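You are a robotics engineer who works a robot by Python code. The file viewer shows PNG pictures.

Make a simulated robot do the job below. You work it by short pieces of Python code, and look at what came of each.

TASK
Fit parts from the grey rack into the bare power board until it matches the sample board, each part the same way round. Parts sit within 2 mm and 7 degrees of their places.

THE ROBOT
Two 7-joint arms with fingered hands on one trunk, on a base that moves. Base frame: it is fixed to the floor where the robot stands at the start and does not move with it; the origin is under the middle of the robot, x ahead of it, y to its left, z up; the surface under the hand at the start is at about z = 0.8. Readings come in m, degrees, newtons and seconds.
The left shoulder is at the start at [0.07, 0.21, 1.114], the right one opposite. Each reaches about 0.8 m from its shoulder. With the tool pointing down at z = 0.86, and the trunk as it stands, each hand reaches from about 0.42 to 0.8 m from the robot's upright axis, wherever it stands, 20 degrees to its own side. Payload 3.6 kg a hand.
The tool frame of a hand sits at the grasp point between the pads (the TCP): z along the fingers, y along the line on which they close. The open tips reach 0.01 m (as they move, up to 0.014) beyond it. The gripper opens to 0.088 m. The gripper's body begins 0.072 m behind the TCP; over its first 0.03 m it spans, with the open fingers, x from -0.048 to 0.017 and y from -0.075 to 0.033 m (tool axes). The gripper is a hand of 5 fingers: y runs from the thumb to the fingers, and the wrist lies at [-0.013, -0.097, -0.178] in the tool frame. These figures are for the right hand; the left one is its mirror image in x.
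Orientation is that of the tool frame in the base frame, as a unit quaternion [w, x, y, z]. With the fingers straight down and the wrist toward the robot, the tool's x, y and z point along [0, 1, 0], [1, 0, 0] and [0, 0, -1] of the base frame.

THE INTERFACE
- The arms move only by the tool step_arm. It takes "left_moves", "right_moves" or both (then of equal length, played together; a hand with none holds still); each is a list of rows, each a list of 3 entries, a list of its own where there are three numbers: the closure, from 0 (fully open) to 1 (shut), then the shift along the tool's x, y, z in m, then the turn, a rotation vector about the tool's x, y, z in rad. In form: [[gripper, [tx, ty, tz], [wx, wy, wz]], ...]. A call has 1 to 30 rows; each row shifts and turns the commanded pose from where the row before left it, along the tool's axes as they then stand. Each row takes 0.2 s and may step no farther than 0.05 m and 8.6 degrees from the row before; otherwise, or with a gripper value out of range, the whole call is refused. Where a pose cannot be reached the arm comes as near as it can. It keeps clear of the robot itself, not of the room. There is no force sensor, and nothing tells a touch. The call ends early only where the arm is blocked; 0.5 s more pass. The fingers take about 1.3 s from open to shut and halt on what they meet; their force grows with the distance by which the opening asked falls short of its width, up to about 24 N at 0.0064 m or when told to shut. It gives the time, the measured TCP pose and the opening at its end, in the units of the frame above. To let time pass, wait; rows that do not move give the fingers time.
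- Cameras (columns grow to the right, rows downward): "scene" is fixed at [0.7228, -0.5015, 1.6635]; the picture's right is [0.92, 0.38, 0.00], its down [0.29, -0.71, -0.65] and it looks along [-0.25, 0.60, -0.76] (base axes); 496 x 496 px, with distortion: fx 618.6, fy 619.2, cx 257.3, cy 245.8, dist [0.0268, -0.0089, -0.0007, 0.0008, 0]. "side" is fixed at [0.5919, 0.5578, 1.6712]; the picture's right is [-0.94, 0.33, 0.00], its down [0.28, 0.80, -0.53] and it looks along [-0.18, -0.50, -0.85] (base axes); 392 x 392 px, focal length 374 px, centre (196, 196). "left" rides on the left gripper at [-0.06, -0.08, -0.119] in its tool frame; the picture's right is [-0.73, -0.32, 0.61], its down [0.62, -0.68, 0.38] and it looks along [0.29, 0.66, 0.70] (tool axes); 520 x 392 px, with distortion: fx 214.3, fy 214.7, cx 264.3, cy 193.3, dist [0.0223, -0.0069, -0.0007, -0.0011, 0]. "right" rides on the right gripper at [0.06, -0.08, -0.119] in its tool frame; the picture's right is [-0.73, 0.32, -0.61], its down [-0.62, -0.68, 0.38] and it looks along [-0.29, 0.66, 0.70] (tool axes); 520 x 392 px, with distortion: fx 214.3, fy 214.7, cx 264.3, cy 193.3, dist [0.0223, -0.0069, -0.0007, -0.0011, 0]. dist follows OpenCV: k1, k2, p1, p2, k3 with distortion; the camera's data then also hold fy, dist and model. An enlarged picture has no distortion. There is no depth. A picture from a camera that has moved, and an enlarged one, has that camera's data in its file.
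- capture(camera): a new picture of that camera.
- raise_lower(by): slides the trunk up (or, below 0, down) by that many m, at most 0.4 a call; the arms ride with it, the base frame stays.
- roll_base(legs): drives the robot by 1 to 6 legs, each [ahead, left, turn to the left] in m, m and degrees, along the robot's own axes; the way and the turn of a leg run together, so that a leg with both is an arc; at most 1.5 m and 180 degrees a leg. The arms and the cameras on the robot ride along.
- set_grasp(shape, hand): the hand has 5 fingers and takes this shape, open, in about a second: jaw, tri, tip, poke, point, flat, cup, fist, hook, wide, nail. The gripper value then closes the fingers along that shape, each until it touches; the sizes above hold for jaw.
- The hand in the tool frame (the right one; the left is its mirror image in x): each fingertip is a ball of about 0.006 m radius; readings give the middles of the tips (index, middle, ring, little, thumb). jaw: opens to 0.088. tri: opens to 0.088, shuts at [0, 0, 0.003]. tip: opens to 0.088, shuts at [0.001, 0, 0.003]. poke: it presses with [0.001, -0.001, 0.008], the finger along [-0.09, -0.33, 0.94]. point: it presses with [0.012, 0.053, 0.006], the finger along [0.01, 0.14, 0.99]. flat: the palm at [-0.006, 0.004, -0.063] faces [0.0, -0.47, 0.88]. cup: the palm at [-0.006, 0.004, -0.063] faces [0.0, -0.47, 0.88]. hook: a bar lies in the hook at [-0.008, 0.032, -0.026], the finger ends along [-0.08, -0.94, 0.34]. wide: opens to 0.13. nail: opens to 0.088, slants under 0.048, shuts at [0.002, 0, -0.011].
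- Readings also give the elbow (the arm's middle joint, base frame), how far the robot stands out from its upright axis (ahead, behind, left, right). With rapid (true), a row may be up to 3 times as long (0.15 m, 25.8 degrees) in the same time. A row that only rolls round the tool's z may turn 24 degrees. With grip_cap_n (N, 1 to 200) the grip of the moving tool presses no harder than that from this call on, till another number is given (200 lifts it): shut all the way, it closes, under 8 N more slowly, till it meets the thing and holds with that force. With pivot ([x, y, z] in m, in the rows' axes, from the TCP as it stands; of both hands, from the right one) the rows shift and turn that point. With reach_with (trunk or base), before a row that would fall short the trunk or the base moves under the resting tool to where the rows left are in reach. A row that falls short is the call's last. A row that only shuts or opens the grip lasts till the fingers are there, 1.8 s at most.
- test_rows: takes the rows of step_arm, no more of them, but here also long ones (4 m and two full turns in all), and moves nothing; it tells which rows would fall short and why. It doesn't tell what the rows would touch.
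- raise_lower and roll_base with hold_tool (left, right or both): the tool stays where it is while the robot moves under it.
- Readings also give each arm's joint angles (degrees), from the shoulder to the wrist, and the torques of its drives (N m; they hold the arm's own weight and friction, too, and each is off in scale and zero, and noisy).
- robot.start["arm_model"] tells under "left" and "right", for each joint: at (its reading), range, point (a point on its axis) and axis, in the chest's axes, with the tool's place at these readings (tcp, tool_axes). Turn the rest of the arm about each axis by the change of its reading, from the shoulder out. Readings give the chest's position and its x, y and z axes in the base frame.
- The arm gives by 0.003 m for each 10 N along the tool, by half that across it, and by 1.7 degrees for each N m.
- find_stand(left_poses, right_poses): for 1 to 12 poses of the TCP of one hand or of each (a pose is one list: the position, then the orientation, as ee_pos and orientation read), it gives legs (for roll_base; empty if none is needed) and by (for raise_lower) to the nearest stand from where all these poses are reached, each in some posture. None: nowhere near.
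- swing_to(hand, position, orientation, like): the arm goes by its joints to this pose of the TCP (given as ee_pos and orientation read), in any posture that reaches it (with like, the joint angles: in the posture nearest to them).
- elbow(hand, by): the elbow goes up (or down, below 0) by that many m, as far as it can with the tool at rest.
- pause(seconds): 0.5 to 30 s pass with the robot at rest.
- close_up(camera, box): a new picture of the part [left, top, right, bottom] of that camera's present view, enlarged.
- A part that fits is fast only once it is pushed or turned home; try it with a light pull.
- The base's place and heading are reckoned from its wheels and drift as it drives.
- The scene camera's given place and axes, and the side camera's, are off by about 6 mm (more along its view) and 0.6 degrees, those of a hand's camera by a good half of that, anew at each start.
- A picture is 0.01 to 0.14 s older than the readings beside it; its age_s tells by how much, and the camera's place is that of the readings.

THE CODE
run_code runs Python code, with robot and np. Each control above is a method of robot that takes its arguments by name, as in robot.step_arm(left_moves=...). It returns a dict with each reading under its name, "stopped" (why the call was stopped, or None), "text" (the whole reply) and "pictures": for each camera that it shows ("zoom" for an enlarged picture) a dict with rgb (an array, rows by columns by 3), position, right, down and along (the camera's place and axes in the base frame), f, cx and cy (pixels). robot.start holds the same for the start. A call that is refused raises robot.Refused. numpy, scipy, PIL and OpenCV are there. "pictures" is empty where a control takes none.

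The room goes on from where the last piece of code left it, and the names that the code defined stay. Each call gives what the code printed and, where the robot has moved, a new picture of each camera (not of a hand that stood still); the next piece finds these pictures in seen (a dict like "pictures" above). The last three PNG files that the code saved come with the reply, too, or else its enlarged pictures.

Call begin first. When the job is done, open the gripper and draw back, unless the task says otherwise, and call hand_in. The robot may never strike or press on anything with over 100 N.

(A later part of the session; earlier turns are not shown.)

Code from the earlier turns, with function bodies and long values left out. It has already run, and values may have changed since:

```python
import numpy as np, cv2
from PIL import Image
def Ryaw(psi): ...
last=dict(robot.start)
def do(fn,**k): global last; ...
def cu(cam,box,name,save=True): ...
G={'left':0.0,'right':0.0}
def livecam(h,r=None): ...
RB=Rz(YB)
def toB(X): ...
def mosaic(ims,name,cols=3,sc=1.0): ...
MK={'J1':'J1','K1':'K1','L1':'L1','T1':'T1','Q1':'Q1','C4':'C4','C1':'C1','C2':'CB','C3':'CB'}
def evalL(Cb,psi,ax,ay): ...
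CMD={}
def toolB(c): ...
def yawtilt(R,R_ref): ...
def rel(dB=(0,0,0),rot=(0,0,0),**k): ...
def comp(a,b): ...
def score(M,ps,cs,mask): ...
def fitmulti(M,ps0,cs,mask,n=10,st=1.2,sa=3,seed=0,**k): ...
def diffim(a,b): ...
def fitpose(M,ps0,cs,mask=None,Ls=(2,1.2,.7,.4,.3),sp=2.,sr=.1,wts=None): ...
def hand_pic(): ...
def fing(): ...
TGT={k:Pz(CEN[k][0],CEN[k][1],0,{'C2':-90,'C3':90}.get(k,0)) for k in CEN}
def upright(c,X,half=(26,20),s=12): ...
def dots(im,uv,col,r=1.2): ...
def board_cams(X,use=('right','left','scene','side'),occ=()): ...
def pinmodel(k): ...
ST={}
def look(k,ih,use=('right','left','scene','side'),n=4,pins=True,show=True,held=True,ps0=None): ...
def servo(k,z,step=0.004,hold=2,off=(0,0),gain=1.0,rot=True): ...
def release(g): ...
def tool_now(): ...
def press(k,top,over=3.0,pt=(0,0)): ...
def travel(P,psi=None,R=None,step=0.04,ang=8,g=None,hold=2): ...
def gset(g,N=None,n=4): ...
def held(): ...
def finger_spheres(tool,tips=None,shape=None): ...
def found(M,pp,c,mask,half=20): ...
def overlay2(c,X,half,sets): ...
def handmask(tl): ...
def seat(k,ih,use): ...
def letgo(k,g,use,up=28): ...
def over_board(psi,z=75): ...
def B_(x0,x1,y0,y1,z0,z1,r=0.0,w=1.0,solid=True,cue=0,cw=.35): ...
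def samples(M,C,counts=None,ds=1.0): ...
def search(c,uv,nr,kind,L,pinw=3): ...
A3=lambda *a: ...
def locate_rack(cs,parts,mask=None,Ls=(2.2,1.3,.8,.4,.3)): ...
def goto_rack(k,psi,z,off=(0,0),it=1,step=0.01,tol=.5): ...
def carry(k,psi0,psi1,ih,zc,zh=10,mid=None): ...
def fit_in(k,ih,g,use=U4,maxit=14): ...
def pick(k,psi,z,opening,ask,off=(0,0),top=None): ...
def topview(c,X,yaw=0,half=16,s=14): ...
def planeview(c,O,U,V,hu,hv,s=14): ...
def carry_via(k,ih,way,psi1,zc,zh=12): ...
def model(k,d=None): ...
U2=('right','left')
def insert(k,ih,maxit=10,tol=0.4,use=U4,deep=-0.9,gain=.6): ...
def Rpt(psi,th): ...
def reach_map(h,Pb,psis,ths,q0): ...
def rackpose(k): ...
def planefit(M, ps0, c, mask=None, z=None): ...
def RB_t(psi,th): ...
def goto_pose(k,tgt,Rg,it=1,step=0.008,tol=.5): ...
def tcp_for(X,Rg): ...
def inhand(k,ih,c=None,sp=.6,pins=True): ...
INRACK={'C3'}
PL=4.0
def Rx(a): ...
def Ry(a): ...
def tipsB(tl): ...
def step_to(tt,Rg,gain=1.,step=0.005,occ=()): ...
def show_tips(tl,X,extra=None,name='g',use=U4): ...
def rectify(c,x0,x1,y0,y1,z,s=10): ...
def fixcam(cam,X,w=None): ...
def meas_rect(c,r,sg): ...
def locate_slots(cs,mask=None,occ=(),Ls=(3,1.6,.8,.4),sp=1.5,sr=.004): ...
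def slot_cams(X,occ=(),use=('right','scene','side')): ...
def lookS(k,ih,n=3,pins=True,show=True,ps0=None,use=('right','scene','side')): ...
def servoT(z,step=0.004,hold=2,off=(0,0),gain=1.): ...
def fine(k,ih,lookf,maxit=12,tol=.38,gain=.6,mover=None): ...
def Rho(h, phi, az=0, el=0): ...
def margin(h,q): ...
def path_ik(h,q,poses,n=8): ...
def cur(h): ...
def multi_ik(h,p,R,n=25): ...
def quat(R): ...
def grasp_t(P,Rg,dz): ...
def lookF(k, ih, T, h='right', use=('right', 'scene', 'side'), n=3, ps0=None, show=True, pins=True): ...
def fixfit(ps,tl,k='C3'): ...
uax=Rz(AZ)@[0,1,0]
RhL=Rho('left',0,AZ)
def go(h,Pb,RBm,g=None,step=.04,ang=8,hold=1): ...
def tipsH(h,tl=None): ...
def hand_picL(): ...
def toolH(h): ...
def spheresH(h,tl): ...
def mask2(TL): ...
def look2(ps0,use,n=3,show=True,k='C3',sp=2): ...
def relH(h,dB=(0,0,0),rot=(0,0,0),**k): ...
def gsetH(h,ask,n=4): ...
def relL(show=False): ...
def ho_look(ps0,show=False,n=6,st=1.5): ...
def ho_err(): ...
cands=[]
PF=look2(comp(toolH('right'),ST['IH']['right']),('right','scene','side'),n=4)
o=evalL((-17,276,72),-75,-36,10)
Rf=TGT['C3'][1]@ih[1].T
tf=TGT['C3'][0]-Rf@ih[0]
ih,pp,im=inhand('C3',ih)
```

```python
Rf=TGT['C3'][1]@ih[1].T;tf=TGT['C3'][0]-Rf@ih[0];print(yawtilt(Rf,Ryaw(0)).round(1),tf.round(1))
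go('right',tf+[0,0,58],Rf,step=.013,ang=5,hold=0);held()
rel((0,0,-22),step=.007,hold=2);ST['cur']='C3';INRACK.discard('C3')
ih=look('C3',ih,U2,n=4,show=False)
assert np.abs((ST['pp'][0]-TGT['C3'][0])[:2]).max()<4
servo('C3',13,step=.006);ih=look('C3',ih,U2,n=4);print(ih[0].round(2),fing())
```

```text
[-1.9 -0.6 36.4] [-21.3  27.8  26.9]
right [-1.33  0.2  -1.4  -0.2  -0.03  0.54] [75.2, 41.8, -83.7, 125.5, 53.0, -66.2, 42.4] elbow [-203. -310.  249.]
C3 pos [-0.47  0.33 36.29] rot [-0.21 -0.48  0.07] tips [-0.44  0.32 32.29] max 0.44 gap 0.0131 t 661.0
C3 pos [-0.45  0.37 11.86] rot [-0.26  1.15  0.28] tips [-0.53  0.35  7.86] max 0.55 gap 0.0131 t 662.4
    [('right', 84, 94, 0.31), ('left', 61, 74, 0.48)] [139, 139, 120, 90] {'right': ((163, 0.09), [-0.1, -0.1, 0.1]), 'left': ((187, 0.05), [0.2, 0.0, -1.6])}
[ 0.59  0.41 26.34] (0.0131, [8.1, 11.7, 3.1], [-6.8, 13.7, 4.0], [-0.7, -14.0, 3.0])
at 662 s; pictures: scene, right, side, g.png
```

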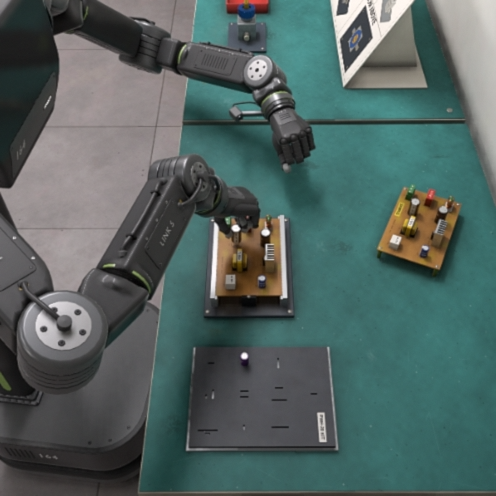

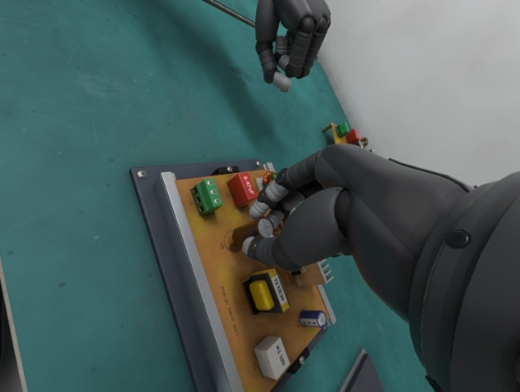

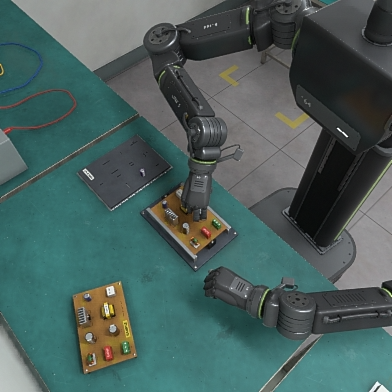

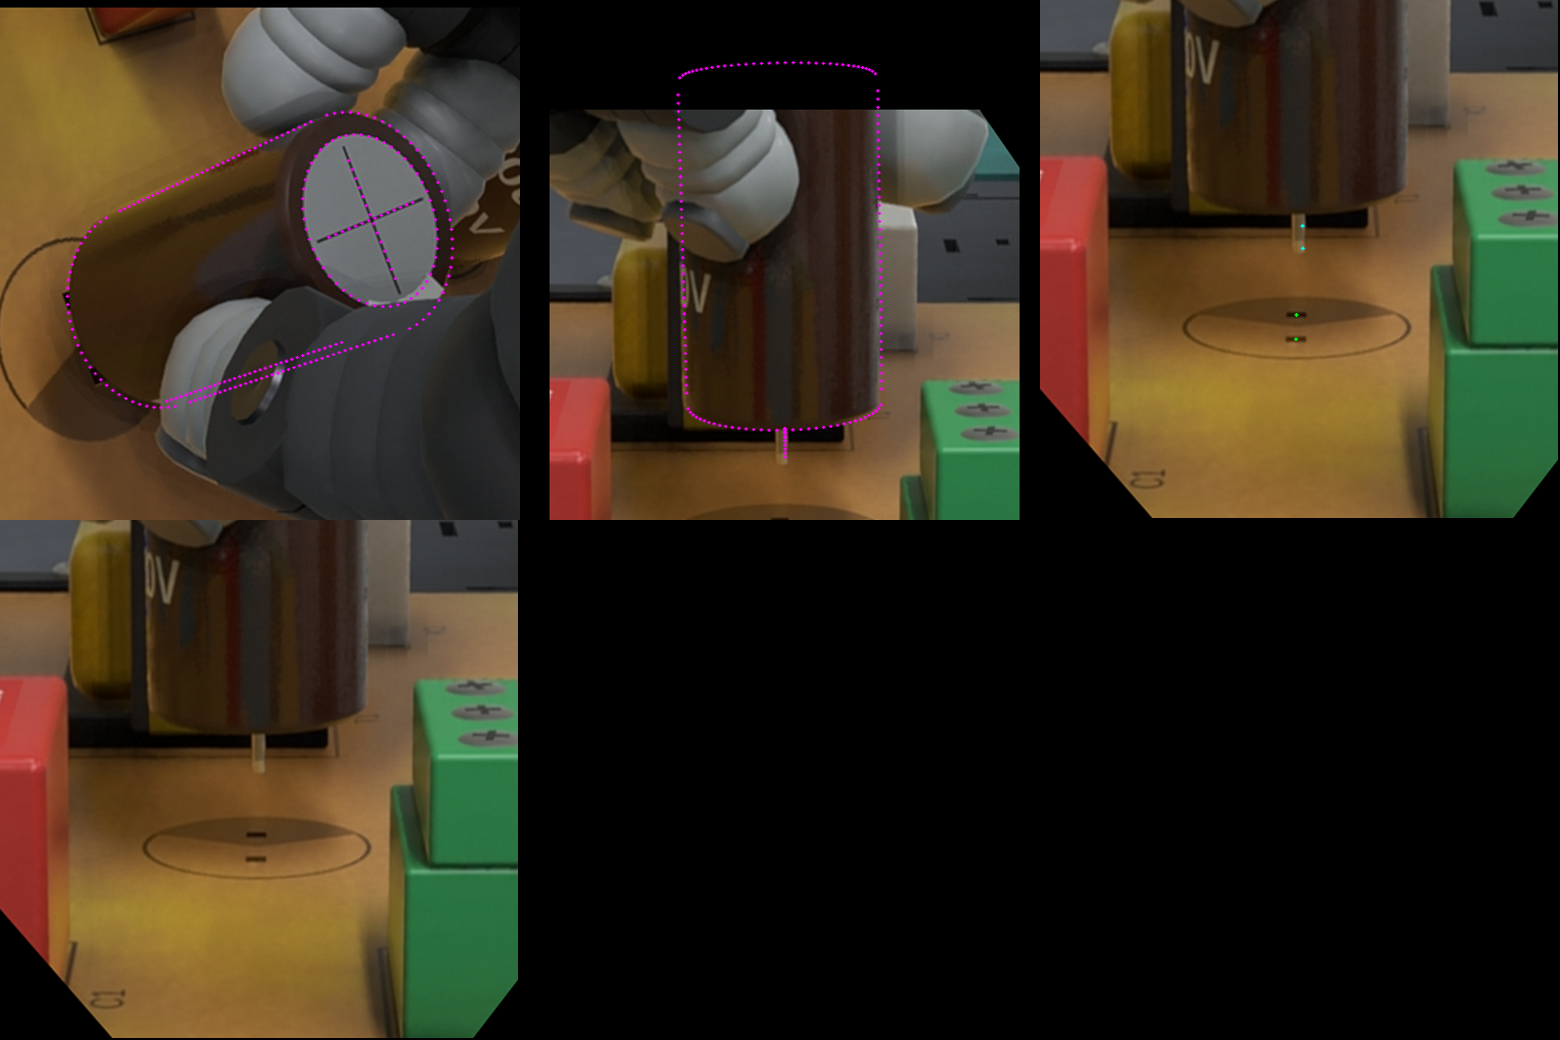

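```python
UC=('right','left','scene')
ih=look('C3',ih,UC,n=5,show=False)
servo('C3',PL+2.8);ih=look('C3',ih,UC,n=5);print(ih[0].round(2),fing())
```

```text
C3 pos [-0.47  0.38 11.73] rot [-0.19  1.38  0.73] tips [-0.57  0.37  7.73] max 0.62 gap 0.0131 t 662.4
C3 pos [ 0.4  -0.93  6.27] rot [-0.13 -0.33 -0.46] tips [ 0.42 -0.94  2.27] max 0.94 gap 0.0131 t 664.0
    [('right', 75, 94, 0.35), ('left', 42, 82, 0.99), ('scene', 163, 176, 0.34)] [277, 276, 276, 276, 158] {'right': ((147, 0.1), [-0.2, 0.3, 1.0]), 'left': ((164, 0.08), [0.3, -0.1, -1.7])}
[ 0.46  0.62 26.47] (0.0131, [8.1, 11.7, 3.1], [-6.8, 13.7, 4.0], [-0.7, -14.0, 3.0])
at 664 s; pictures: scene, right, side, g.png
```

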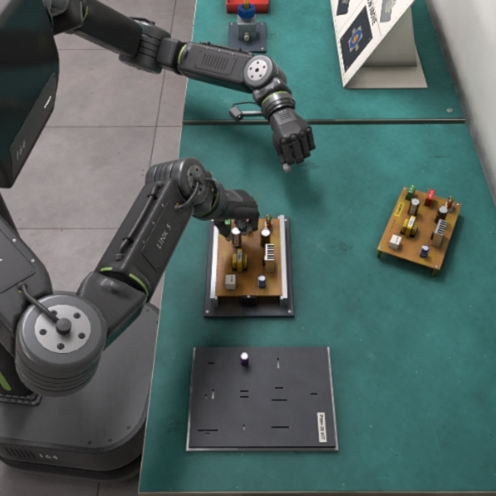

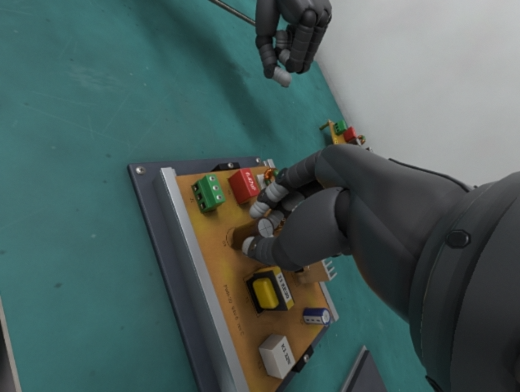

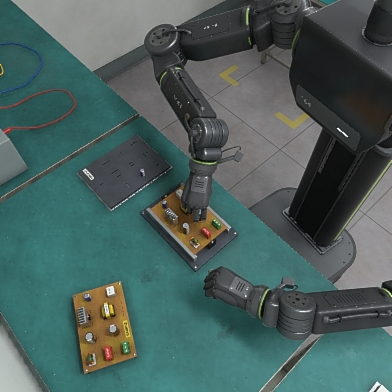

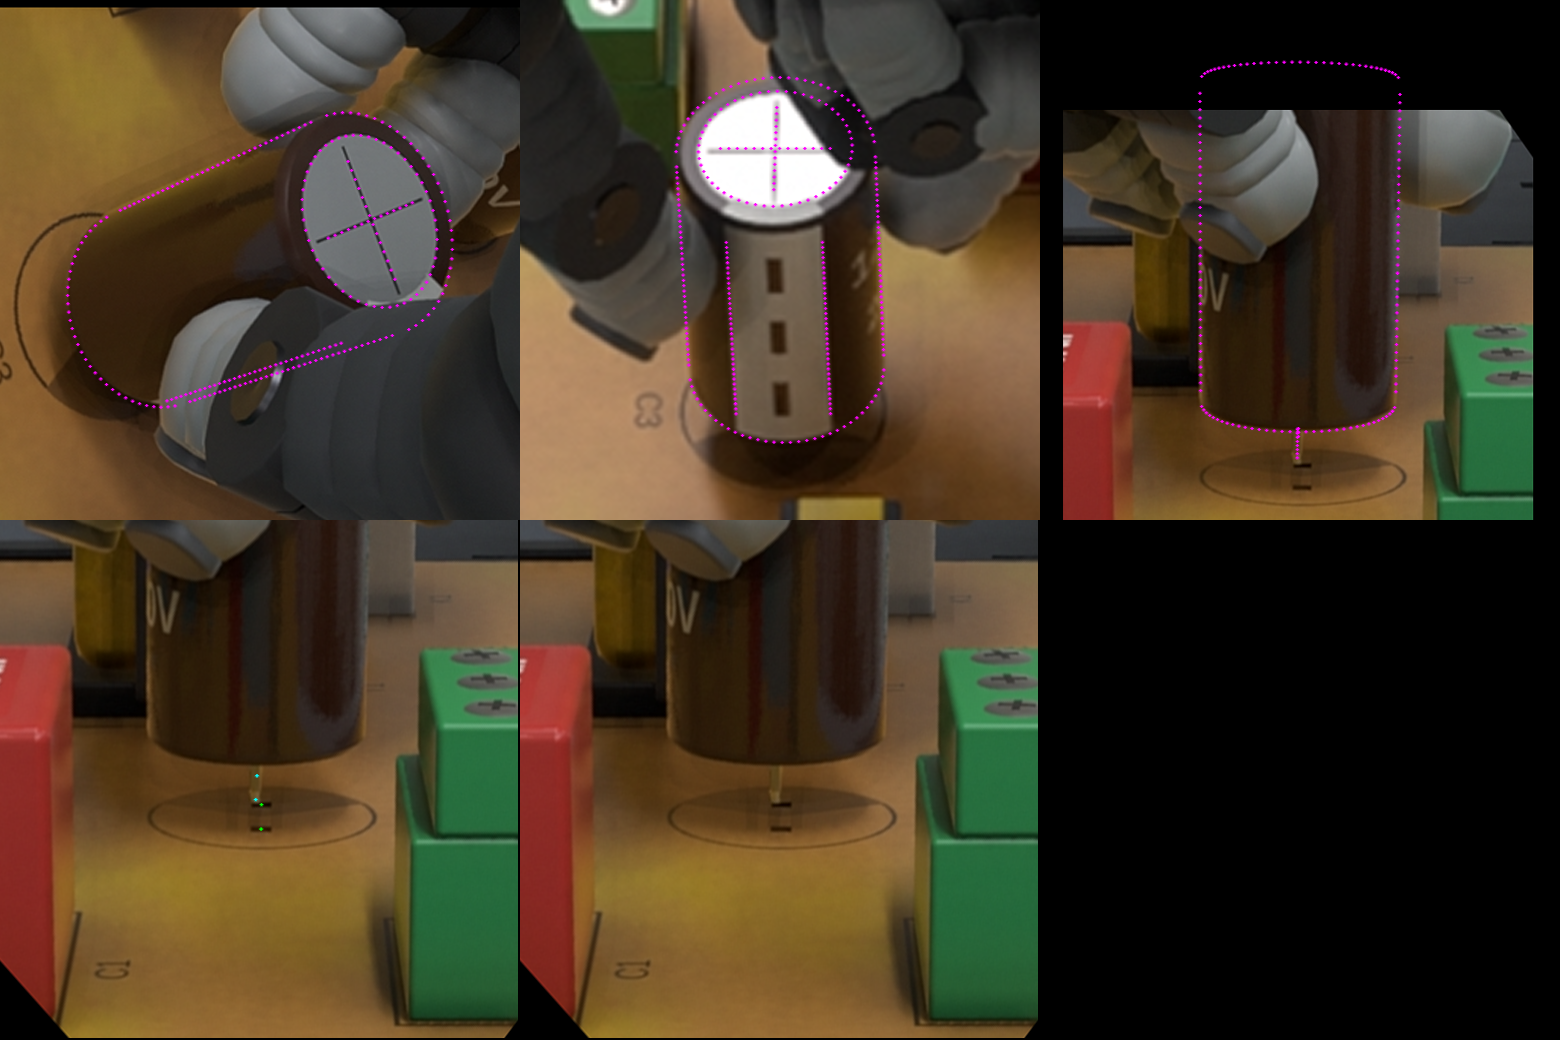

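```python
ih,ok=fine('C3',ih,lambda i:look('C3',i,UC,n=3,show=False));print(ok)
ih=look('C3',ih,UC,n=3)
```

```text
lat C3 pos [ 0.56 -0.43  5.49] rot [-0.19 -0.22 -0.1 ] tips [ 0.57 -0.44  1.49] max 0.58 gap 0.0131 t 664.6
lat C3 pos [-0.4  -0.12  4.89] rot [-0.27 -0.02  0.13] tips [-0.39 -0.14  0.89] max 0.4 gap 0.0131 t 665.0
lat C3 pos [-0.51 -0.18  4.81] rot [-0.23 -0.09 -0.11] tips [-0.5  -0.19  0.81] max 0.51 gap 0.0131 t 665.5
lat C3 pos [ 0.63 -0.17  4.29] rot [-0.14 -0.47 -0.92] tips [ 0.66 -0.18  0.29] max 0.72 gap 0.0131 t 666.2
lat C3 pos [-0.17  0.6   3.76] rot [ 0.75 -0.03 -0.3 ] tips [-0.17  0.66 -0.24] max 0.66 gap 0.0131 t 666.7
lift C3 pos [-0.4   0.21  4.82] rot [-0.23 -0.15 -0.29] tips [-0.39  0.2   0.82] max 0.41 gap 0.0131 t 667.2
lat C3 pos [-0.39  0.22  5.03] rot [-0.26 -0.13 -0.16] tips [-0.38  0.21  1.03] max 0.39 gap 0.0131 t 667.7
lat C3 pos [-0.41  0.21  4.99] rot [-0.26 -0.09 -0.19] tips [-0.4   0.19  0.99] max 0.42 gap 0.0131 t 668.2
lat C3 pos [-0.4  0.2  5. ] rot [-0.26 -0.1  -0.15] tips [-0.4   0.18  1.  ] max 0.41 gap 0.0131 t 668.7
lat C3 pos [ 0.74 -0.5   4.34] rot [-0.06 -0.44 -0.83] tips [ 0.77 -0.51  0.34] max 0.82 gap 0.0131 t 669.2
lat C3 pos [ 0.57 -0.71  4.26] rot [-0.23  0.01 -0.02] tips [ 0.57 -0.73  0.26] max 0.73 gap 0.0131 t 669.7
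lat C3 pos [-0.34 -0.46  4.06] rot [-0.13 -0.49 -0.7 ] tips [-0.31 -0.47  0.06] max 0.47 gap 0.0131 t 670.4
False
C3 pos [-0.36 -0.46  4.06] rot [-0.13 -0.45 -0.65] tips [-0.33 -0.47  0.06] max 0.47 gap 0.0131 t 670.4
    [('right', 74, 97, 0.46), ('left', 49, 86, 0.82), ('scene', 167, 168, 0.31)] [288, 288, 143] {'right': ((143, 0.07), [1.5, -0.1, 0.6]), 'left': ((156, 0.07), [0.4, -0.1, -1.8])}
at 670 s; pictures: scene, side, g.png
```

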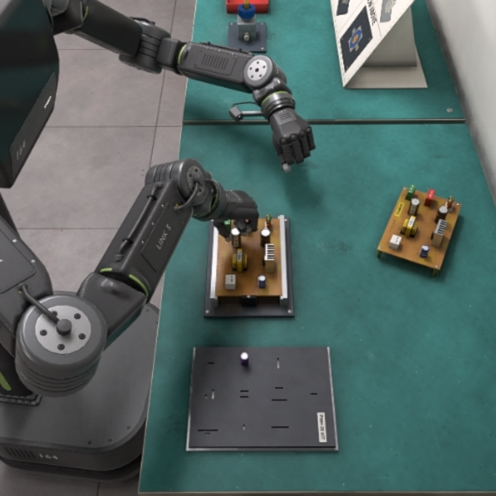

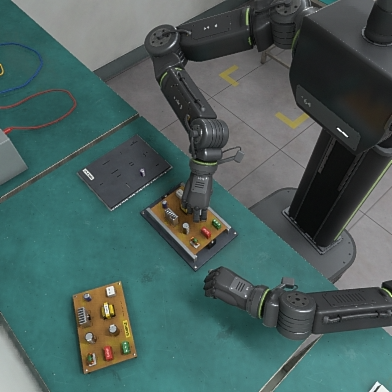

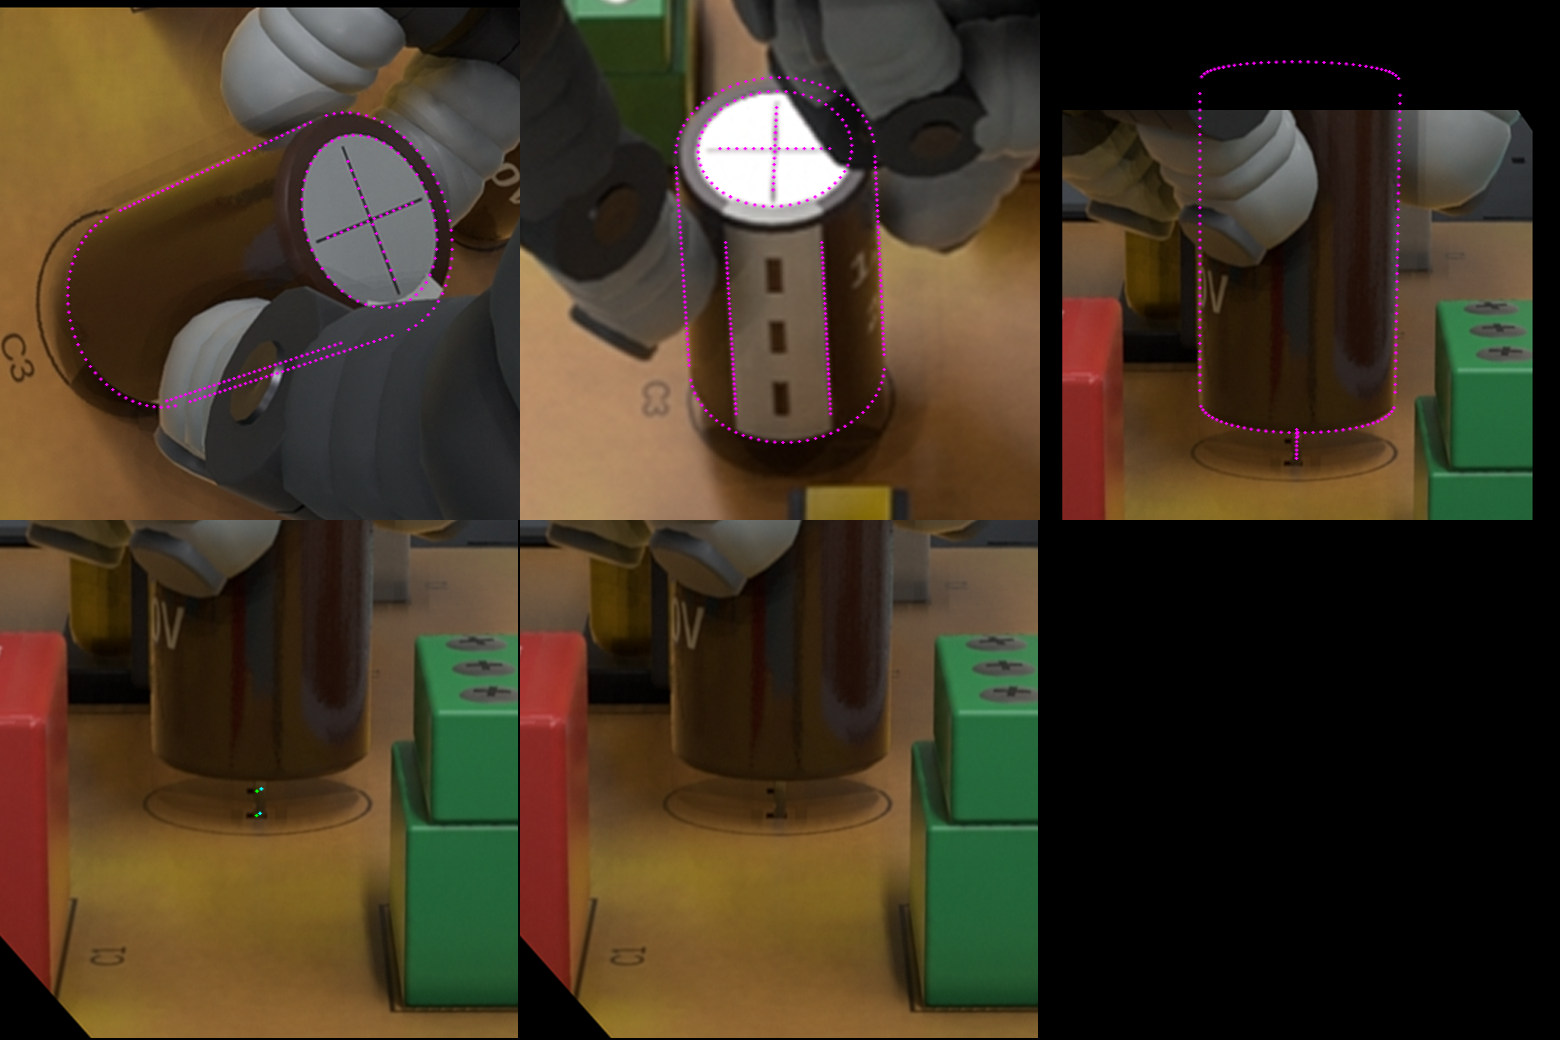

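```python
rel((0.05,0.2,-.9),n=1,hold=1);ih=look('C3',ih,UC,n=3,show=False)
ih,ok=fine('C3',ih,lambda i:look('C3',i,UC,n=3,show=False),tol=.48,gain=.5,maxit=10);print(ok)
ih=look('C3',ih,UC,n=3)
```

```text
C3 pos [-0.2  -0.39  3.14] rot [-0.14 -0.7  -1.3 ] tips [-0.15 -0.4  -0.86] max 0.4 gap 0.0131 t 671.0
down C3 pos [-0.06  0.46  2.29] rot [-0.47 -1.06 -0.95] tips [ 0.01  0.43 -1.71] max 0.43 gap 0.0131 t 671.6
entered, err 0.43
True
C3 pos [-0.05  0.46  2.29] rot [-0.45 -1.07 -1.02] tips [ 0.03  0.43 -1.71] max 0.43 gap 0.0131 t 671.6
    [('right', 94, 98, 0.38), ('left', 53, 85, 0.88), ('scene', 146, 168, 0.38)] [286, 286, 164] {'right': ((139, 0.08), [0.9, 0.1, 1.3]), 'left': ((162, 0.07), [0.3, 0.1, -1.9])}
at 672 s; pictures: scene, side, g.png
```

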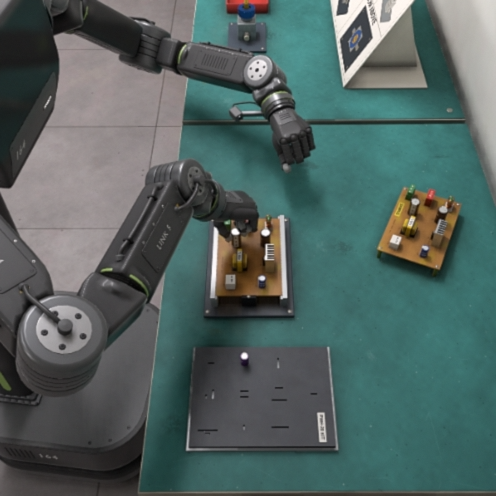

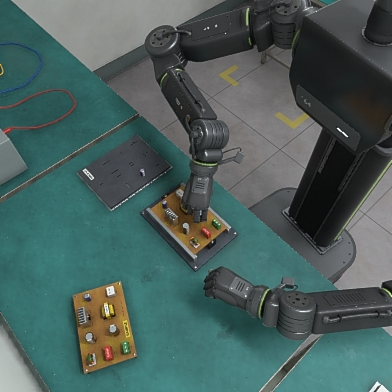

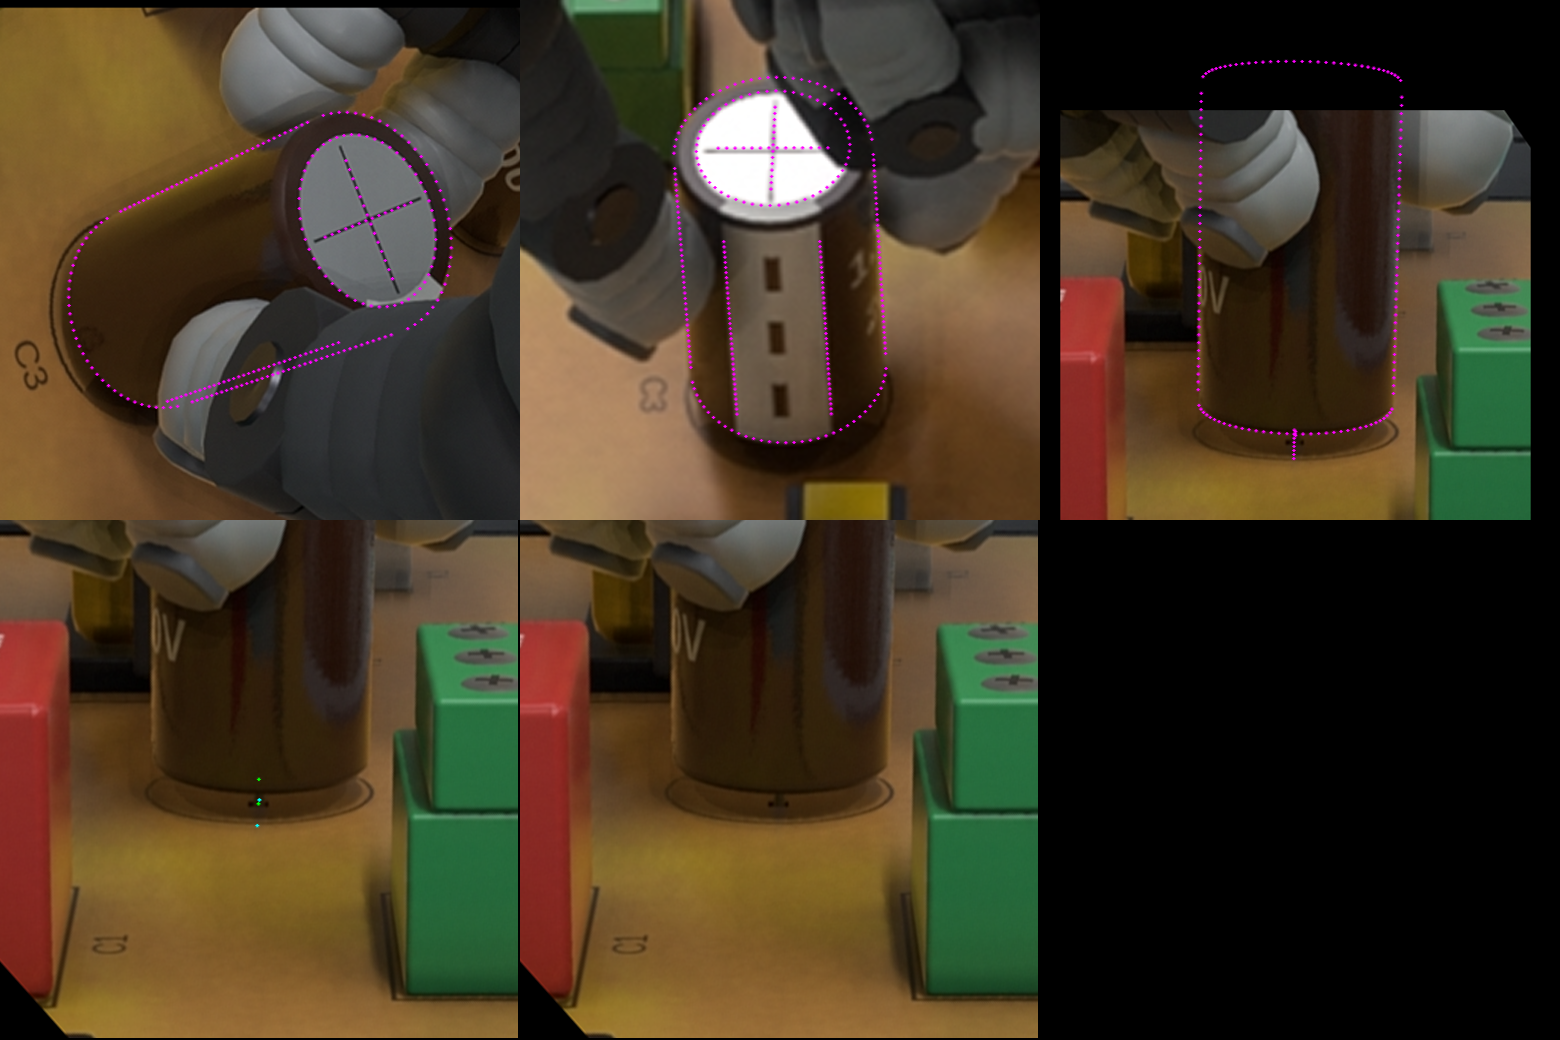

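```python
ih=seat('C3',ih,UC)
ih=look('C3',ih,UC,n=3,pins=False,ps0=ST['pp'])
```

```text
C3 pos [-0.15  0.39  0.45] rot [ 0.6  -0.51 -1.09] tips [-0.12  0.44 -3.55] max 0.44 gap 0.0131 t 672.2
C3 pos [ 0.48  0.53 -0.33] rot [0.25 0.11 0.36] tips [ 0.47  0.54 -4.33] max 0.54 gap 0.013 t 673.0
C3 pos [ 0.49  0.5  -0.33] rot [0.24 0.06 0.37] tips [ 0.49  0.52 -4.33] max 0.52 gap 0.013 t 673.0
    [('right', 78, 94, 0.19), ('left', 48, 78, 0.73), ('scene', 147, 163, 0.32)] [284, 284, 224] {'right': ((138, 0.07), [0.3, 0.1, 1.0]), 'left': ((142, 0.05), [-0.0, -0.2, -1.6])}
at 674 s; pictures: scene, side, g.png
```

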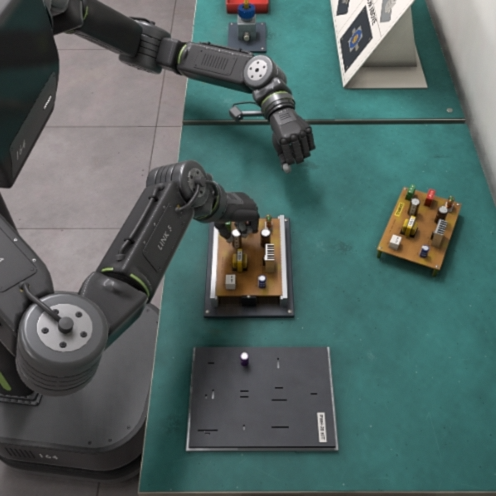

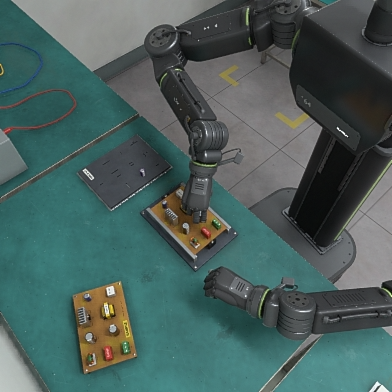

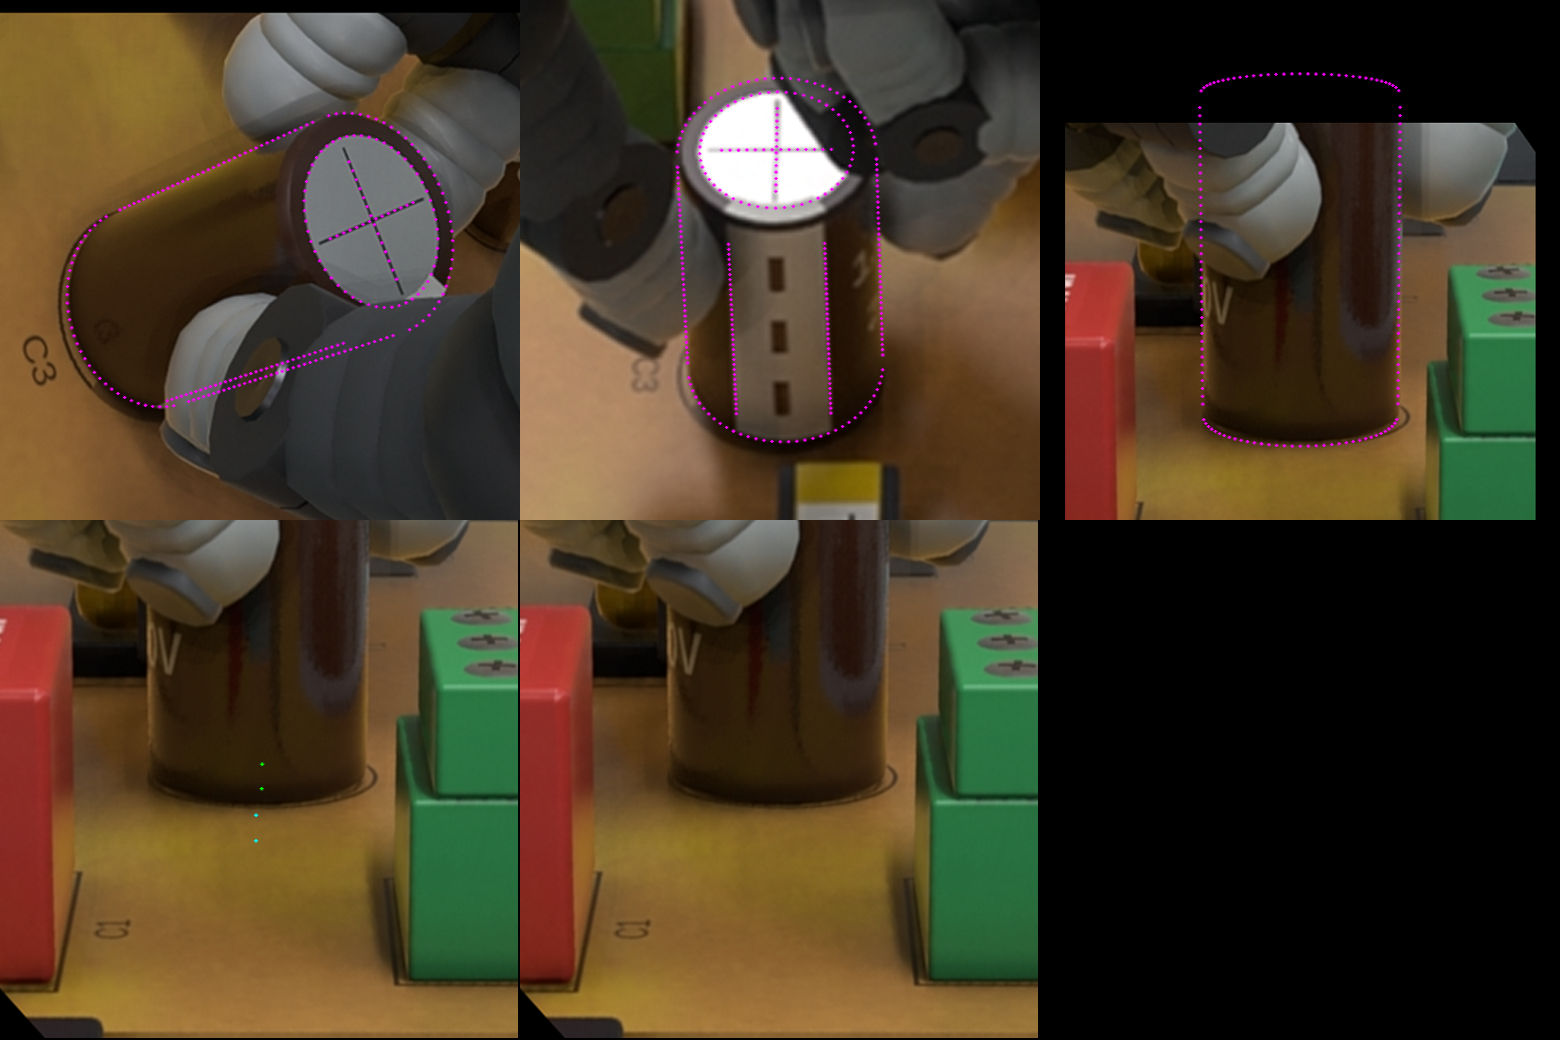

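```python
letgo('C3',1-25/88,UC,up=32)
rel((0,0,50),step=0.02)
go('right',[-30,-170,150],Ryaw(35),hold=1)
```

```text
(0.022, [8.2, 18.2, 3.7], [-7.3, 17.6, 2.6], [-0.8, -18.6, 2.6])
C3 pos [ 0.52  0.52 -0.25] rot [ 0.3  -0.08  0.06] tips [ 0.53  0.54 -4.25] max 0.54 gap 0.022 t 675.4
C3 pos [ 0.52  0.22 -0.27] rot [-0.21 -0.09  0.01] tips [ 0.52  0.2  -4.27] max 0.52 gap 0.022 t 677.0
    [('right', 122, 159, 0.23), ('left', 70, 105, 0.46), ('scene', 203, 233, 0.3), ('side', 31, 42, 0.42)] [441, 441, 418] {'right': ((153, 0.04), [1.0, 0.2, -0.1]), 'left': ((161, 0.05), [0.0, -0.2, -1.8])}
right [ 0.02 -0.96 -1.33 -0.18  0.14  0.43] [78.3, 75.0, -73.4, 121.9, 87.6, -59.2, 4.2] elbow [-346. -401.  298.]
at 680 s; pictures: scene, right, side, g.png
```

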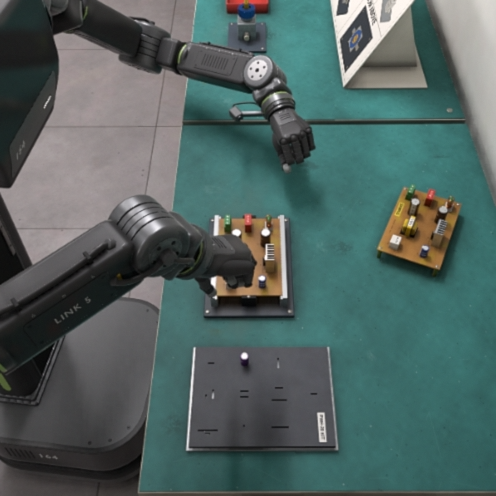

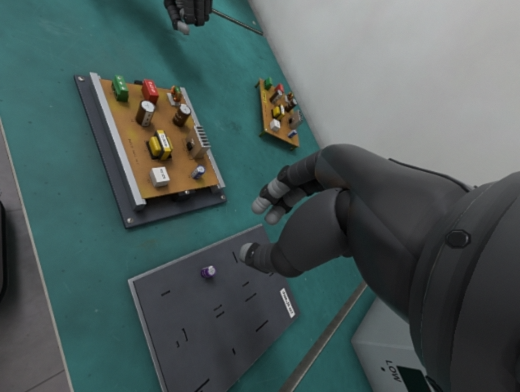

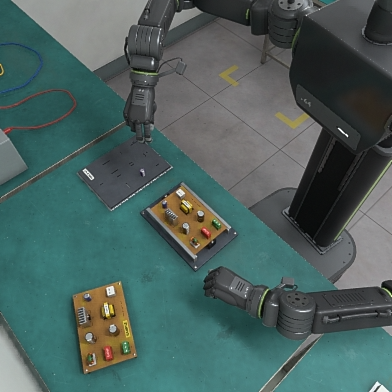

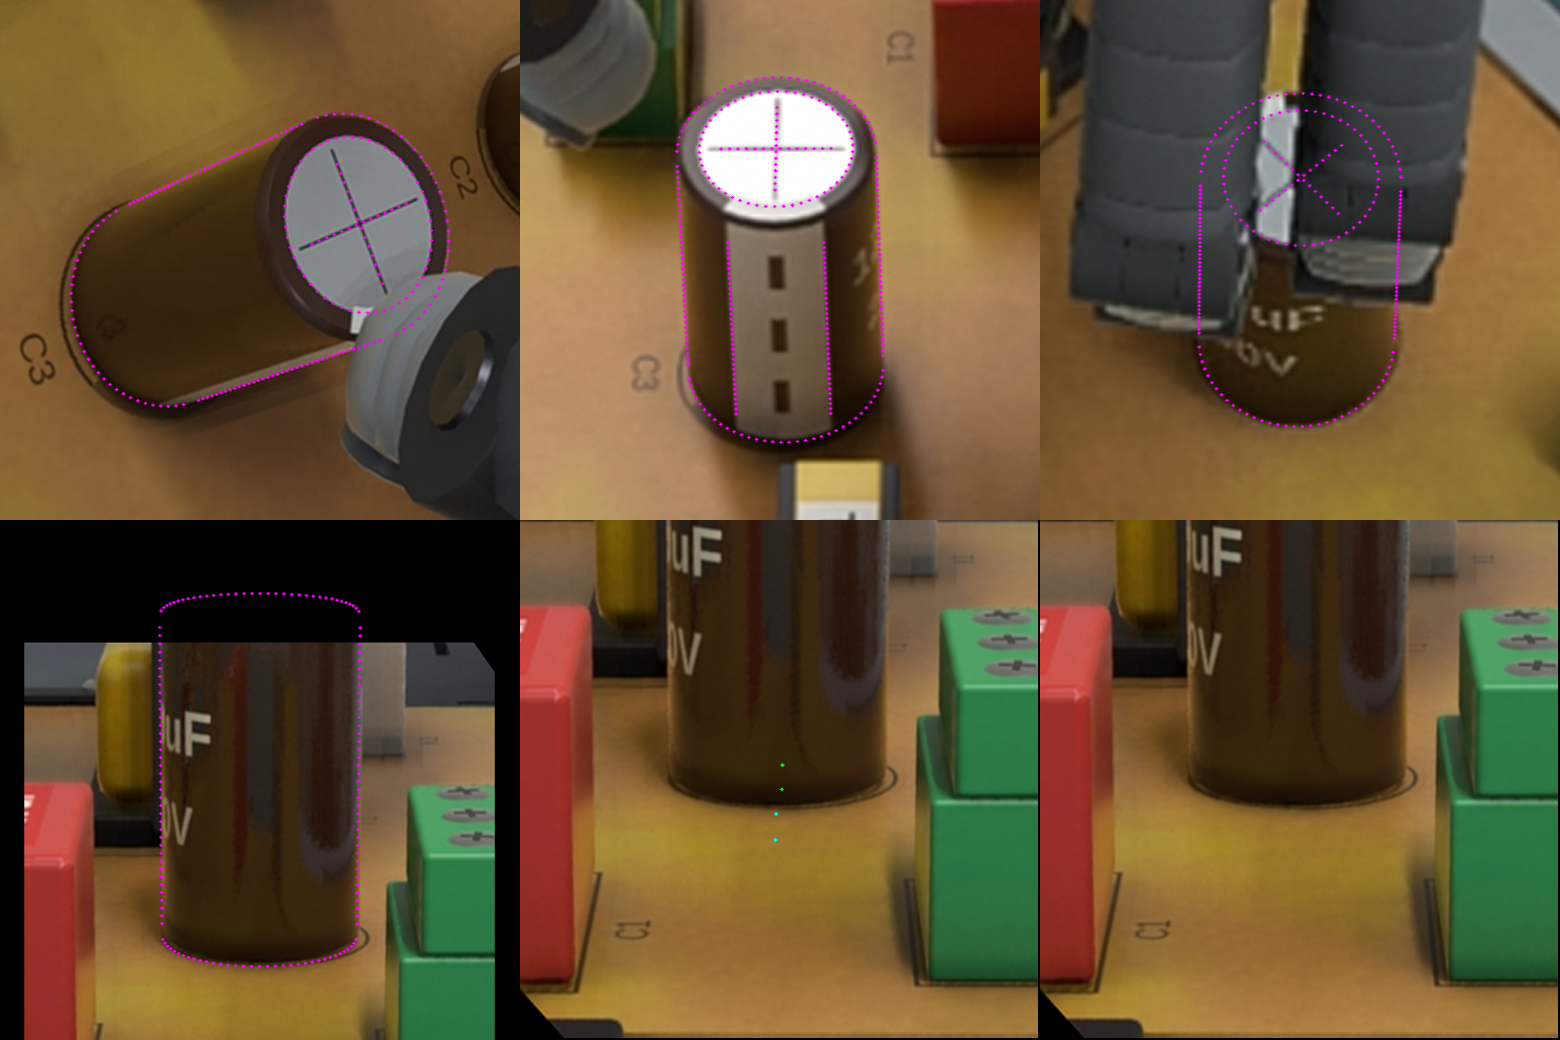

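```python
go('right',[-10,-360,170],Ryaw(25),g=0,hold=1)
p,R=cur('left');P,R=CMD['left'];go('left',toB(P)+[-10,60,130],RB.T@R,hold=1)
do('set_grasp',shape='jaw',hand='left');G['left']=0
far=(np.array([0,0,1000.]),np.eye(3))
for k in ['J1','C1','L1','C3','C2','T1','Q1','K1','C4']:
    ST['cur']=k;cs=[fixcam(c,TGT[k][0]+[0,0,12]) for c in('scene','side')]
    pp,st,sc=fitmulti(model(MK[k]),TGT[k],cs,handmask(far),n=4,st=.5,sa=1.5,sp=2);print(k,(pp[0]-TGT[k][0]).round(2),yawtilt(pp[1],TGT[k][1]).round(1),st)
ST['cur']=None
sc_=livecam('scene');sd_=livecam('side')
a=cu('scene',[195,200,305,310],'x',False)['rgb'];b=cu('scene',[365,172,475,282],'x',False)['rgb']
mosaic([cv2.resize(a,(850,850),interpolation=cv2.INTER_CUBIC),cv2.resize(b,(850,850),interpolation=cv2.INTER_CUBIC)],'g',2)
a=cu('side',[140,175,240,275],'x',False)['rgb'];b=cu('side',[55,278,155,378],'x',False)['rgb']
mosaic([cv2.resize(a,(850,850),interpolation=cv2.INTER_CUBIC),cv2.resize(b,(850,850),interpolation=cv2.INTER_CUBIC)],'h',2)
```

```text
right [-0.33 -0.53 -0.73 -0.24  0.08  0.27] [76.3, 81.6, -67.8, 93.5, 102.4, -64.4, -23.5] elbow [-381. -403.  304.]
left [-0.82  0.88 -1.57  0.17  0.12  0.14] [27.6, 53.9, -19.1, 109.5, 105.8, -49.7, -51.0] elbow [-219.  545.  154.]
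J1 [-0.42 -0.11 -0.43] [-0.   1.6  0.4] [('scene', 104, 156, 0.65), ('side', 130, 134, 0.28)]
C1 [-0.36 -0.2  -0.26] [-0.4  0.7  0.9] [('scene', 83, 92, 0.41), ('side', 94, 94, 0.2)]
L1 [-0.1   0.11 -0.24] [ 2.2 -0.9  0.2] [('scene', 64, 64, 0.24), ('side', 52, 84, 0.35)]
C3 [ 0.52  0.47 -0.13] [ 0.5 -0.  -0.2] [('scene', 215, 235, 0.28), ('side', 142, 175, 0.28)]
C2 [ 0.44  0.17 -0.12] [ 0.1 -0.1 -1.9] [('scene', 149, 163, 0.31), ('side', 165, 201, 0.24)]
T1 [ 0.51 -0.49  0.09] [-0.1 -0.1 -0. ] [('scene', 223, 252, 0.23), ('side', 256, 270, 0.18)]
Q1 [-0.01 -0.38  0.06] [-0.1  0.2 -0.5] [('scene', 269, 291, 0.29), ('side', 351, 368, 0.31)]
K1 [-0.13  0.06 -0.21] [-0.5 -0.5  0.3] [('scene', 75, 81, 0.39), ('side', 88, 88, 0.18)]
C4 [-0.12  0.02 -0.1 ] [0.1 0.2 3.1] [('scene', 97, 118, 0.19), ('side', 116, 116, 0.26)]
at 710 s; pictures: scene, right, left, side, g.png, h.png
```

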